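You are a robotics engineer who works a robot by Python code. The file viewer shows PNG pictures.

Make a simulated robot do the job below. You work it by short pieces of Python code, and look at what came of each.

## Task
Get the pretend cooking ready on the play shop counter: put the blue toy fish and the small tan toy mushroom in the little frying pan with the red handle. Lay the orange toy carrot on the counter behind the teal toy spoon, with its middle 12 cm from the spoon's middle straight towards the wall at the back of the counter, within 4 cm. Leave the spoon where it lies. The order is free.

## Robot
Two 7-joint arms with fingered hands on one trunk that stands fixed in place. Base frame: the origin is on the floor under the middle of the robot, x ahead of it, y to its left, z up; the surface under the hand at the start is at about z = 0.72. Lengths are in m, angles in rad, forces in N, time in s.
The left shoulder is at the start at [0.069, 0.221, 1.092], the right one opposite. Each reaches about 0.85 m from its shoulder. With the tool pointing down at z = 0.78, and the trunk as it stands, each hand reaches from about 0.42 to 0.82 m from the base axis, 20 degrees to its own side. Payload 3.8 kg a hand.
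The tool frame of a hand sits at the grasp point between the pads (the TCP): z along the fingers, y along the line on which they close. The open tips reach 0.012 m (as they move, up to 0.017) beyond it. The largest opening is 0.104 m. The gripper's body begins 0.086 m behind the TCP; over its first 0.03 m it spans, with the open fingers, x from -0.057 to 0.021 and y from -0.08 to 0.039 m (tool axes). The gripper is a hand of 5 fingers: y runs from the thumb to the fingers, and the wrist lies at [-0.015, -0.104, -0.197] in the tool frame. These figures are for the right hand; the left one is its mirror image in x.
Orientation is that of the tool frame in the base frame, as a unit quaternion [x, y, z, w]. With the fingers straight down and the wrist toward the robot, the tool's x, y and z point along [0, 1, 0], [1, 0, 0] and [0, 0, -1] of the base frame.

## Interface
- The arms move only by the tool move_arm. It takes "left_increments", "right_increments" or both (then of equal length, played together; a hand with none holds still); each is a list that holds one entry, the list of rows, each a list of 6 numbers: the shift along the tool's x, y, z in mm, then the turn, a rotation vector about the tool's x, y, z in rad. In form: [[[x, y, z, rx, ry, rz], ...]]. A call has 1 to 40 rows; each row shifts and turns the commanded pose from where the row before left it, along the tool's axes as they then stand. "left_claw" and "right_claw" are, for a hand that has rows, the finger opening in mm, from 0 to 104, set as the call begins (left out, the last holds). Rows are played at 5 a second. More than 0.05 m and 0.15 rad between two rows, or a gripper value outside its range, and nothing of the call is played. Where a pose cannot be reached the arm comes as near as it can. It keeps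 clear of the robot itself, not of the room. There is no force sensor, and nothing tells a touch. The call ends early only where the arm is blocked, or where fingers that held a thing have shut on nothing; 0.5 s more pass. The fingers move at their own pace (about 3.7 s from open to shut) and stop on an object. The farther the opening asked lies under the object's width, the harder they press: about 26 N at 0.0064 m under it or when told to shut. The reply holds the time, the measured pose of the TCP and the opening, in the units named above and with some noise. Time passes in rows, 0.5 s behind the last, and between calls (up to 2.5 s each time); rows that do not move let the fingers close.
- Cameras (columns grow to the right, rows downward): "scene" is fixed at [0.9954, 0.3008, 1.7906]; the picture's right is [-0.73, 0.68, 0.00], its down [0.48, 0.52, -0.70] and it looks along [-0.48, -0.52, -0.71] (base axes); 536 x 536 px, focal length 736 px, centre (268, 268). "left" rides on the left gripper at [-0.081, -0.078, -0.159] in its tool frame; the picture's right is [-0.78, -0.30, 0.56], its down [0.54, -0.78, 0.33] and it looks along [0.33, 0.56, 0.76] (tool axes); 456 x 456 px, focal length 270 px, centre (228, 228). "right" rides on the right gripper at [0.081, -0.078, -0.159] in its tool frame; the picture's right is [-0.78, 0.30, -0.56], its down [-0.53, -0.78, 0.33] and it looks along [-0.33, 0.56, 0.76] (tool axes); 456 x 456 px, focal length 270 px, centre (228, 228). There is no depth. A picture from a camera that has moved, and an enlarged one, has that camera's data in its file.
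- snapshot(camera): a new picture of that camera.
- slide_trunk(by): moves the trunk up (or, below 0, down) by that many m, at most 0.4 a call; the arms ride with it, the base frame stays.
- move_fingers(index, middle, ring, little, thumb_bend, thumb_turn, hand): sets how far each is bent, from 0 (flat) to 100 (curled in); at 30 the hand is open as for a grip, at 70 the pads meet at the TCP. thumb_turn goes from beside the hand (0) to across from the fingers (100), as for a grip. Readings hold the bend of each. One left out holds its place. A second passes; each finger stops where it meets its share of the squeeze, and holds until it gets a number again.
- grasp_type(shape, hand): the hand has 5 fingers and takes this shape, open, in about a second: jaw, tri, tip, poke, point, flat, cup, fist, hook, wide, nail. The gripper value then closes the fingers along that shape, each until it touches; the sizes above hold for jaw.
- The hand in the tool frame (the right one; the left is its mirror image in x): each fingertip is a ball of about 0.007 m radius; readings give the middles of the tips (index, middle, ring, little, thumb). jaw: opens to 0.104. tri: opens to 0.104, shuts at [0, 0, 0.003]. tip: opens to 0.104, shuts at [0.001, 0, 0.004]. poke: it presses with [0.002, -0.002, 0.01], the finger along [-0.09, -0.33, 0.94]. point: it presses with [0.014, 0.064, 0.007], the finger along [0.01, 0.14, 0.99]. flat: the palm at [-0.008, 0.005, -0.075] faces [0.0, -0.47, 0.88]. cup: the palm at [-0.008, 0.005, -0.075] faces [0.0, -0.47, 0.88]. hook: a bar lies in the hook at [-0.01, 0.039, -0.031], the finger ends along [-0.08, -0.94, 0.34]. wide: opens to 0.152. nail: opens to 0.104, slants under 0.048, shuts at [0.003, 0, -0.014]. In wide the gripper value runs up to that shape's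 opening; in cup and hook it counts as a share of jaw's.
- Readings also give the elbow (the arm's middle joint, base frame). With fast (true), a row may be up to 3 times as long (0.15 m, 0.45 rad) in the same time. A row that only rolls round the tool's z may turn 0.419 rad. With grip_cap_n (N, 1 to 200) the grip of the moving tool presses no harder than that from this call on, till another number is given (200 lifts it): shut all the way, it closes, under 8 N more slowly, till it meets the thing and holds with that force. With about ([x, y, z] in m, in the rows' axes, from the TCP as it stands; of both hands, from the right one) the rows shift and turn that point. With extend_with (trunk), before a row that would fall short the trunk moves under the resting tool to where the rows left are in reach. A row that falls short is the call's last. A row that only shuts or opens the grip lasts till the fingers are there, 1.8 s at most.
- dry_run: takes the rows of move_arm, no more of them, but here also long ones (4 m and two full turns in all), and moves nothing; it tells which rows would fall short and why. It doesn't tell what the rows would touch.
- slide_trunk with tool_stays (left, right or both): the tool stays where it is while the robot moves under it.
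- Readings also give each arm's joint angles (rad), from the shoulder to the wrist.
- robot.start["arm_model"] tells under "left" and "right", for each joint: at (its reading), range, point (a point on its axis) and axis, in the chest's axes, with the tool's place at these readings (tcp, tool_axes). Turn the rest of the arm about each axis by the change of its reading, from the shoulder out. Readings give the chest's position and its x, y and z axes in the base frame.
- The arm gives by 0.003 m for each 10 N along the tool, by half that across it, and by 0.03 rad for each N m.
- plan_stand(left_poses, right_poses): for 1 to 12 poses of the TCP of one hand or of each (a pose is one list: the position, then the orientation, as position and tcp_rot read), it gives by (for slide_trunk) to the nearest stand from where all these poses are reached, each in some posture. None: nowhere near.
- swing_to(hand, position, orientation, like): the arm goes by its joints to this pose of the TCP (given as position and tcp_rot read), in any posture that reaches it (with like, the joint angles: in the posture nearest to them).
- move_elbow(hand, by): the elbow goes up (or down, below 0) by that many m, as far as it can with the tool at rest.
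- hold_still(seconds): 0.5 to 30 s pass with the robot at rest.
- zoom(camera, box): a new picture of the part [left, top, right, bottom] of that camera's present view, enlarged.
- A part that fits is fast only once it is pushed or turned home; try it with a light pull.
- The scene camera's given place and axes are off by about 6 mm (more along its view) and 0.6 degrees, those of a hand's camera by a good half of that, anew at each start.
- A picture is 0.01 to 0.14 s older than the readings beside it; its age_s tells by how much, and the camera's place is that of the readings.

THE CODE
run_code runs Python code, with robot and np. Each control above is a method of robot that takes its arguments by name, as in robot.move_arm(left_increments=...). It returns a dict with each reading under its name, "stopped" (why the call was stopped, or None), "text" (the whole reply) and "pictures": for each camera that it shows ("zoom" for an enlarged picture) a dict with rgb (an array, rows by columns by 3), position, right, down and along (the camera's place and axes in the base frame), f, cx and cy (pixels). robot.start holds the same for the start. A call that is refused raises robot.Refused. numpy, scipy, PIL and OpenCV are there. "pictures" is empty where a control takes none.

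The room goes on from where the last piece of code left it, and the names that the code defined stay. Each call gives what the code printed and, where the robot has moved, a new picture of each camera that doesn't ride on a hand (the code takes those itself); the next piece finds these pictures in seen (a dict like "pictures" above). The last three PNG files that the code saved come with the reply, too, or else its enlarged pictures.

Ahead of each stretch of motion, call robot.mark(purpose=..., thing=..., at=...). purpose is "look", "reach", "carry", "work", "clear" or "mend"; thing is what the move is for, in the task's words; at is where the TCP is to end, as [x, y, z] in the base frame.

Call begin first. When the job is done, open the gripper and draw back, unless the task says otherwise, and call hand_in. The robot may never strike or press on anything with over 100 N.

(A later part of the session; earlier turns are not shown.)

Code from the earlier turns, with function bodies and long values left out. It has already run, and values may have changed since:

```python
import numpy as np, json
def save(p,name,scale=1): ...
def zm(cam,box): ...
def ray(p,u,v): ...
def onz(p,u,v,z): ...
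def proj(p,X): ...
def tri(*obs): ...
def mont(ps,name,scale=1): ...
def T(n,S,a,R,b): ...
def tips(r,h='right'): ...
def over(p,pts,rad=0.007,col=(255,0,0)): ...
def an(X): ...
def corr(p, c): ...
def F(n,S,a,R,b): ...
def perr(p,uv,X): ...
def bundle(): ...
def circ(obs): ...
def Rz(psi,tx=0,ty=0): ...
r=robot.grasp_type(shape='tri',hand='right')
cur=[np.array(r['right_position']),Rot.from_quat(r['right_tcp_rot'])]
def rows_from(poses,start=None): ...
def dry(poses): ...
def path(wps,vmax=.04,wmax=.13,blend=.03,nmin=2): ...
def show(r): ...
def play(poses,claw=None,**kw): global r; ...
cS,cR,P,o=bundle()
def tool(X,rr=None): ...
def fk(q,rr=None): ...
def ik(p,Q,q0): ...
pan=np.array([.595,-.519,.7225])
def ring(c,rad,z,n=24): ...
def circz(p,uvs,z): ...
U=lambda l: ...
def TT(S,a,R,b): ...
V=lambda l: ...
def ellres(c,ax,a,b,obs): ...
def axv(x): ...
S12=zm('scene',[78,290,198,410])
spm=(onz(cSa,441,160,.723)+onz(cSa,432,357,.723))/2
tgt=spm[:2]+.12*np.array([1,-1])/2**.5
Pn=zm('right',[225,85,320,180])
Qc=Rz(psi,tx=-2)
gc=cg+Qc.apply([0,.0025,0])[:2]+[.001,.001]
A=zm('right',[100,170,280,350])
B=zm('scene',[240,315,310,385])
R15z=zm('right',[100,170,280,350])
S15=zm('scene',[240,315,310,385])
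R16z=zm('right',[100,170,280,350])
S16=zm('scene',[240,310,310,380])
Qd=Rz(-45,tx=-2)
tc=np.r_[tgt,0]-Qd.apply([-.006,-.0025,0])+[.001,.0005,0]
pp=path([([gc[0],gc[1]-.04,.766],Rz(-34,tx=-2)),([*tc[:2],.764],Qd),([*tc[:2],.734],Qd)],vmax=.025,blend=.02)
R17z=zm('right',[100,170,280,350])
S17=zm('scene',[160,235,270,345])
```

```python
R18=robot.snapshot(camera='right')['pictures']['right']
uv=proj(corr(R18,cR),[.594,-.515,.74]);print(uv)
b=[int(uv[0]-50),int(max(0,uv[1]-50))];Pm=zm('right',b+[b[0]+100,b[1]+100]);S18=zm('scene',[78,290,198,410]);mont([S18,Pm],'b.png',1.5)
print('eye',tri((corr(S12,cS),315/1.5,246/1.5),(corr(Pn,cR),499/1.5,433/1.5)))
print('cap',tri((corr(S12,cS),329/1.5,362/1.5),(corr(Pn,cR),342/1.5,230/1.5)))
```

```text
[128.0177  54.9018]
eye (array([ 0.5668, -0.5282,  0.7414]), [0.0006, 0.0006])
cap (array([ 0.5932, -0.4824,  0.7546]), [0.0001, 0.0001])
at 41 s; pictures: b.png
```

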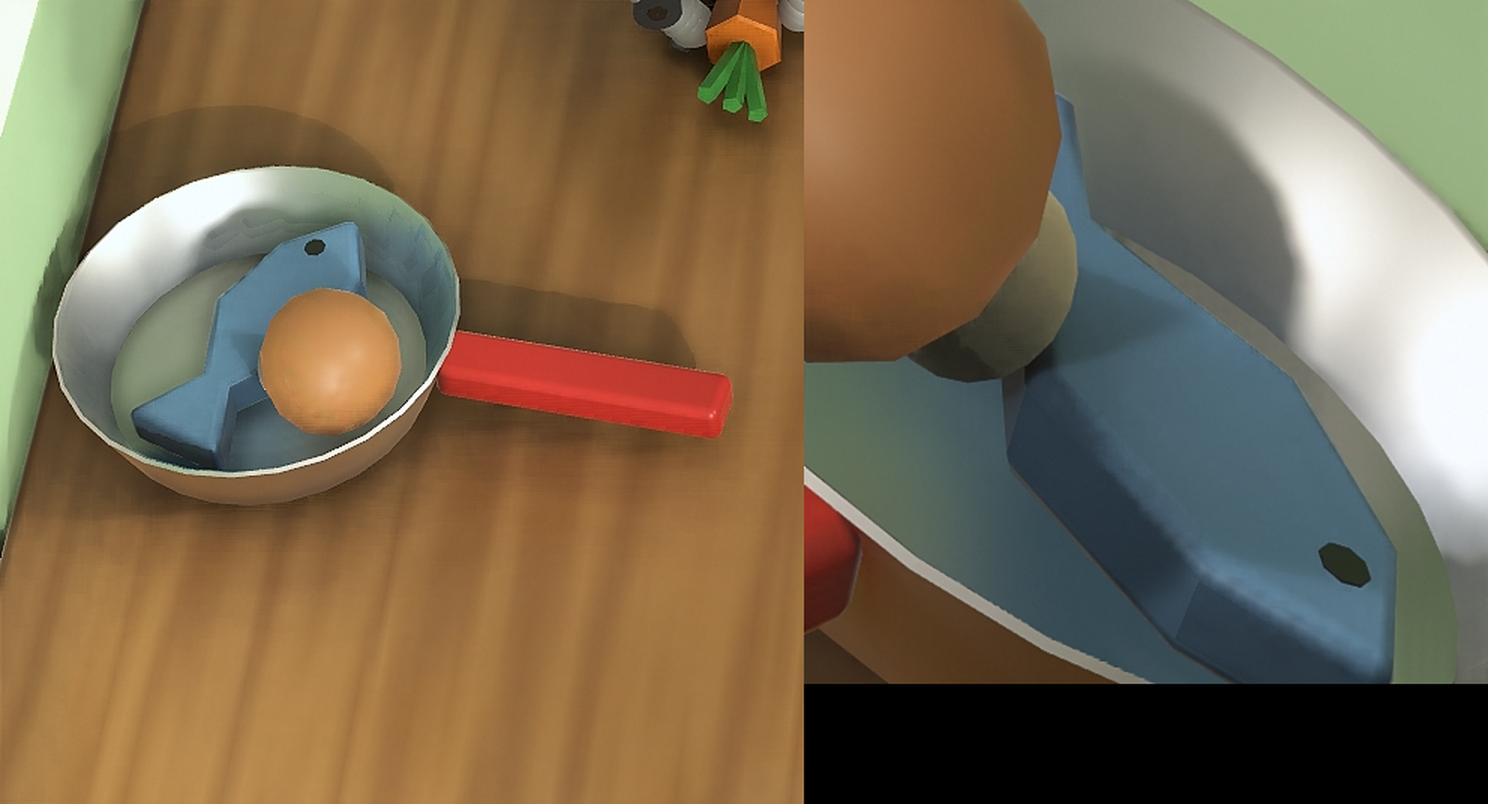

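```python
Pm=zm('right',[30,0,200,170]);save(Pm,'a.png',1.5)
end=np.array([.385,-.495,.88])
robot.mark(purpose='clear',thing='orange toy carrot',at=[float(v) for v in end])
p0=cur[0]+Qd.apply([0,-.002,0])
pp=[(p0,Qd)]*3+path([([*p0[:2],.79],Qd),(end,Rz(-45))],vmax=.03,blend=.025)
play(pp,claw=60)
S19=zm('scene',[70,235,280,445]);Sq=zm('scene',[160,235,270,345]);Sp=zm('scene',[78,290,198,410])
mont([over(corr(Sq,cS),[[*tgt,.729],spm],.001),Sp],'b.png',1.5)
R19=robot.snapshot(camera='right')['pictures']['right'];save(R19,'c.png',2)
```

```text
t 43.8 stopped None
  position [0.3855, -0.4957, 0.8813]
  tcp_rot [0.925, 0.379, 0.0, 0.0]
  gripper_width 0.06
  bend [47.0, 47.0, 95.0, 96.0, 46.0, 100.0]
  fingertips [[0.0092, 0.0367, 0.0038], [-0.0072, 0.0369, 0.0037], [-0.025, -0.0066, -0.0554], [-0.0367, -0.0078, -0.0616], [-0.0014, -0.0387, 0.0026]]
  joint angles [0.881, 2.119, -0.949, 2.285, 1.072, -0.934, 1.422]
  elbow [-0.0009, -0.4803, 1.2051]
  err [ 0.0005 -0.0007  0.0013] [-0.      0.      0.4393] chest [0.0302, -0.0006, 1.0983]
  tips [[0.4178, -0.5154, 0.8775], [0.4063, -0.527, 0.8776], [0.3573, -0.4691, 0.8787]]
["right joints allow a turn about the tool's z of: [1.047, -0.524]"]
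at 44 s; pictures: scene, a.png, b.png, c.png
```

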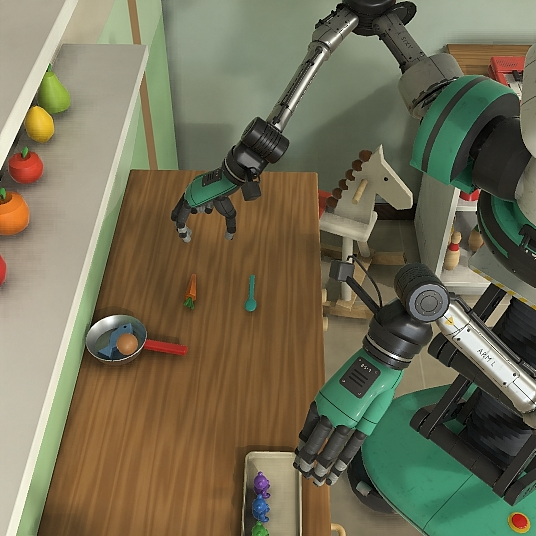

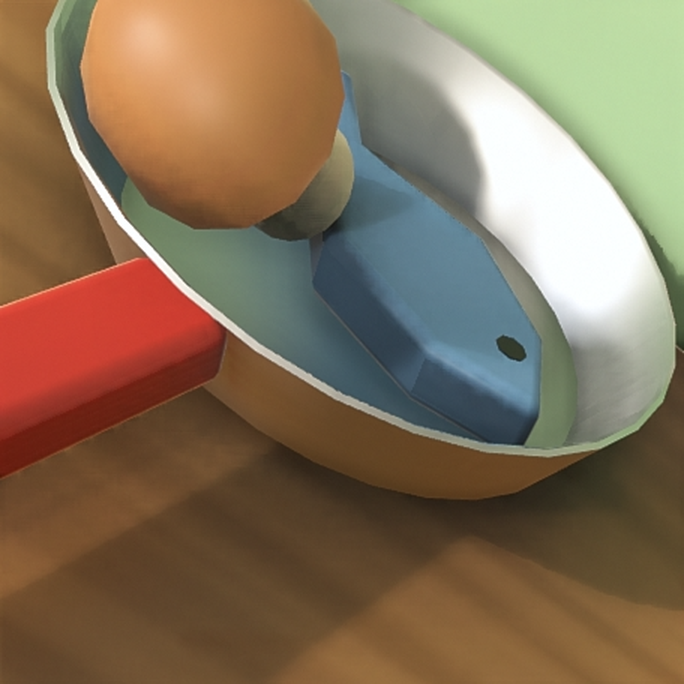

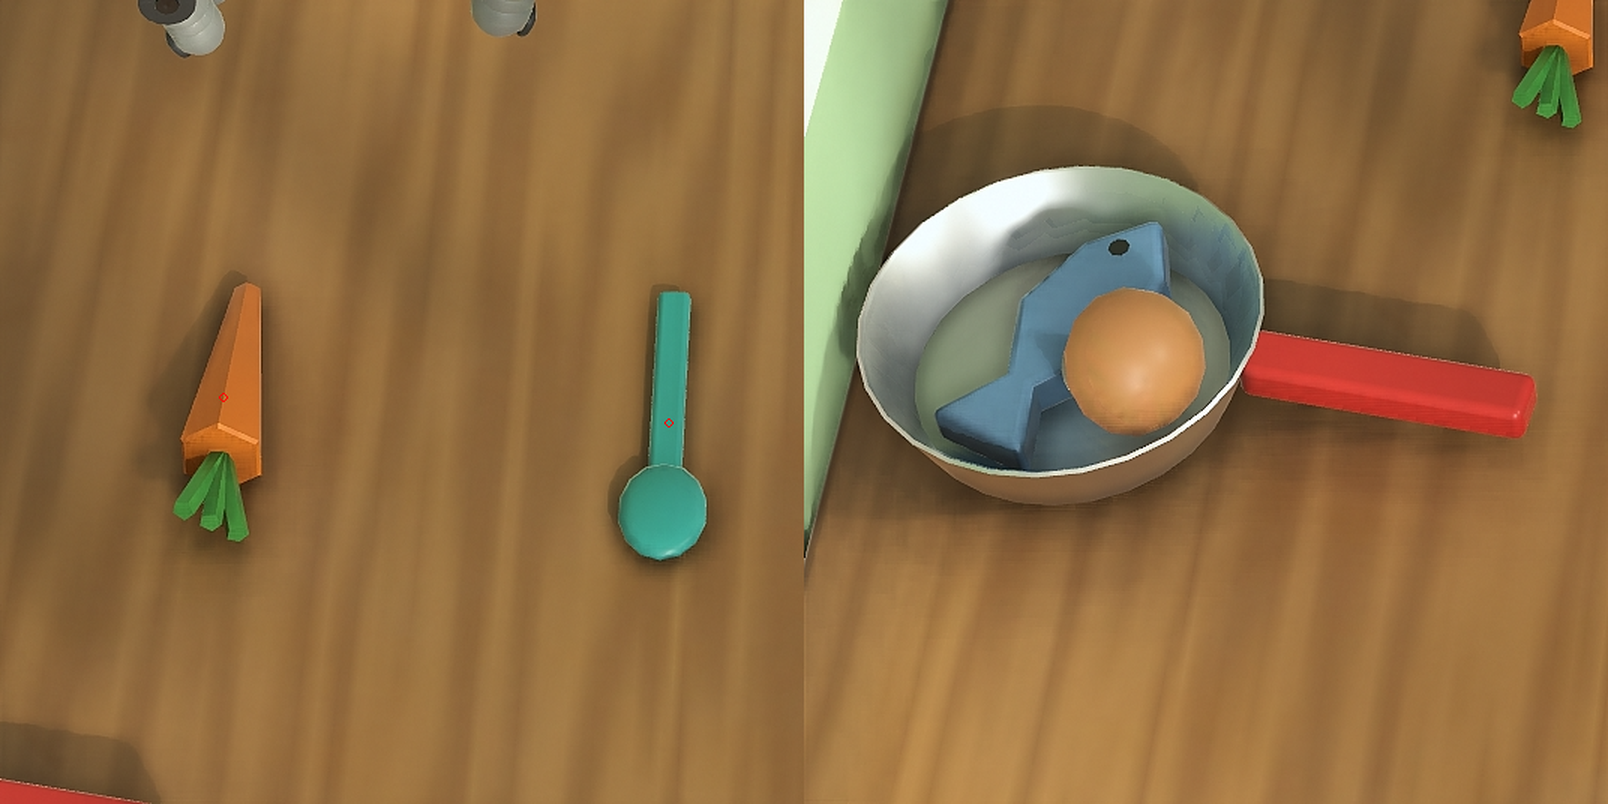

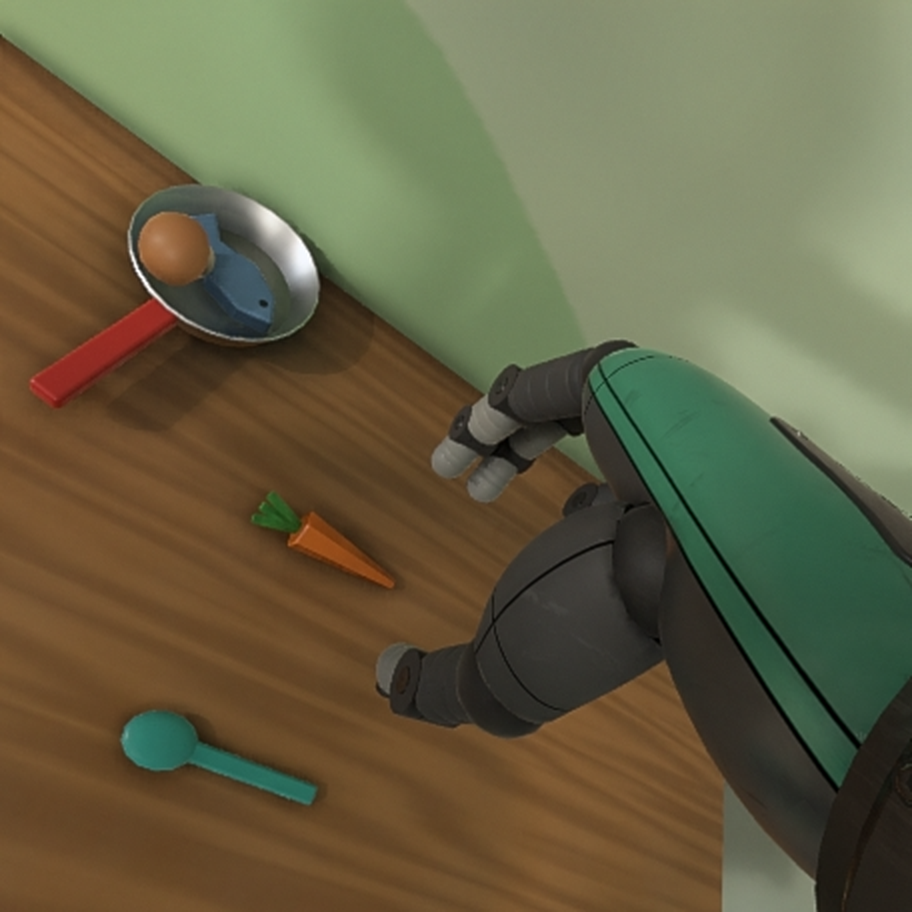

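```python
cq,c19=corr(Sq,cS),corr(R19,cR)
a=tri((cq,247/1.5,289/1.5),(c19,393/2,585/2));b=tri((cq,211/1.5,523/1.5),(c19,261/2,506/2));print(a,b)
sp=(onz(cq,676/1.5,292/1.5,.723)+onz(cq,662/1.5,560/1.5,.723))/2
print('carrot-spoon (along wall, to wall, up)',an((a[0]+b[0])/2-sp),'spoon moved',sp-spm)
cp_=corr(Sp,cS);c=circz(cp_,U([(857,340),(880,260),(960,195),(1090,166),(1200,200),(1262,285),(1245,365),(1170,445),(1040,475),(920,447),(868,385)]),.7445)
h=onz(cp_,(1526-804)/1.5,398/1.5,.741)
print('pan shift',c[:2]-pan[:2],'turn',np.degrees(np.arctan2(*(h[:2]-c[:2])[::-1]))-115.75)
```

```text
(array([ 0.3756, -0.5612,  0.7221]), [0.0007, 0.0007]) (array([ 0.4437, -0.4926,  0.7327]), [0.0006, 0.0006])
carrot-spoon (along wall, to wall, up) [0.0005 0.1182 0.0044] spoon moved [-0.      0.0002  0.    ]
pan shift [-0.0008  0.0022] turn 9.637830519862433
at 44 s; pictures: none, as the robot has not moved
```

Request:
hand_in()

```text
Handed in.
```

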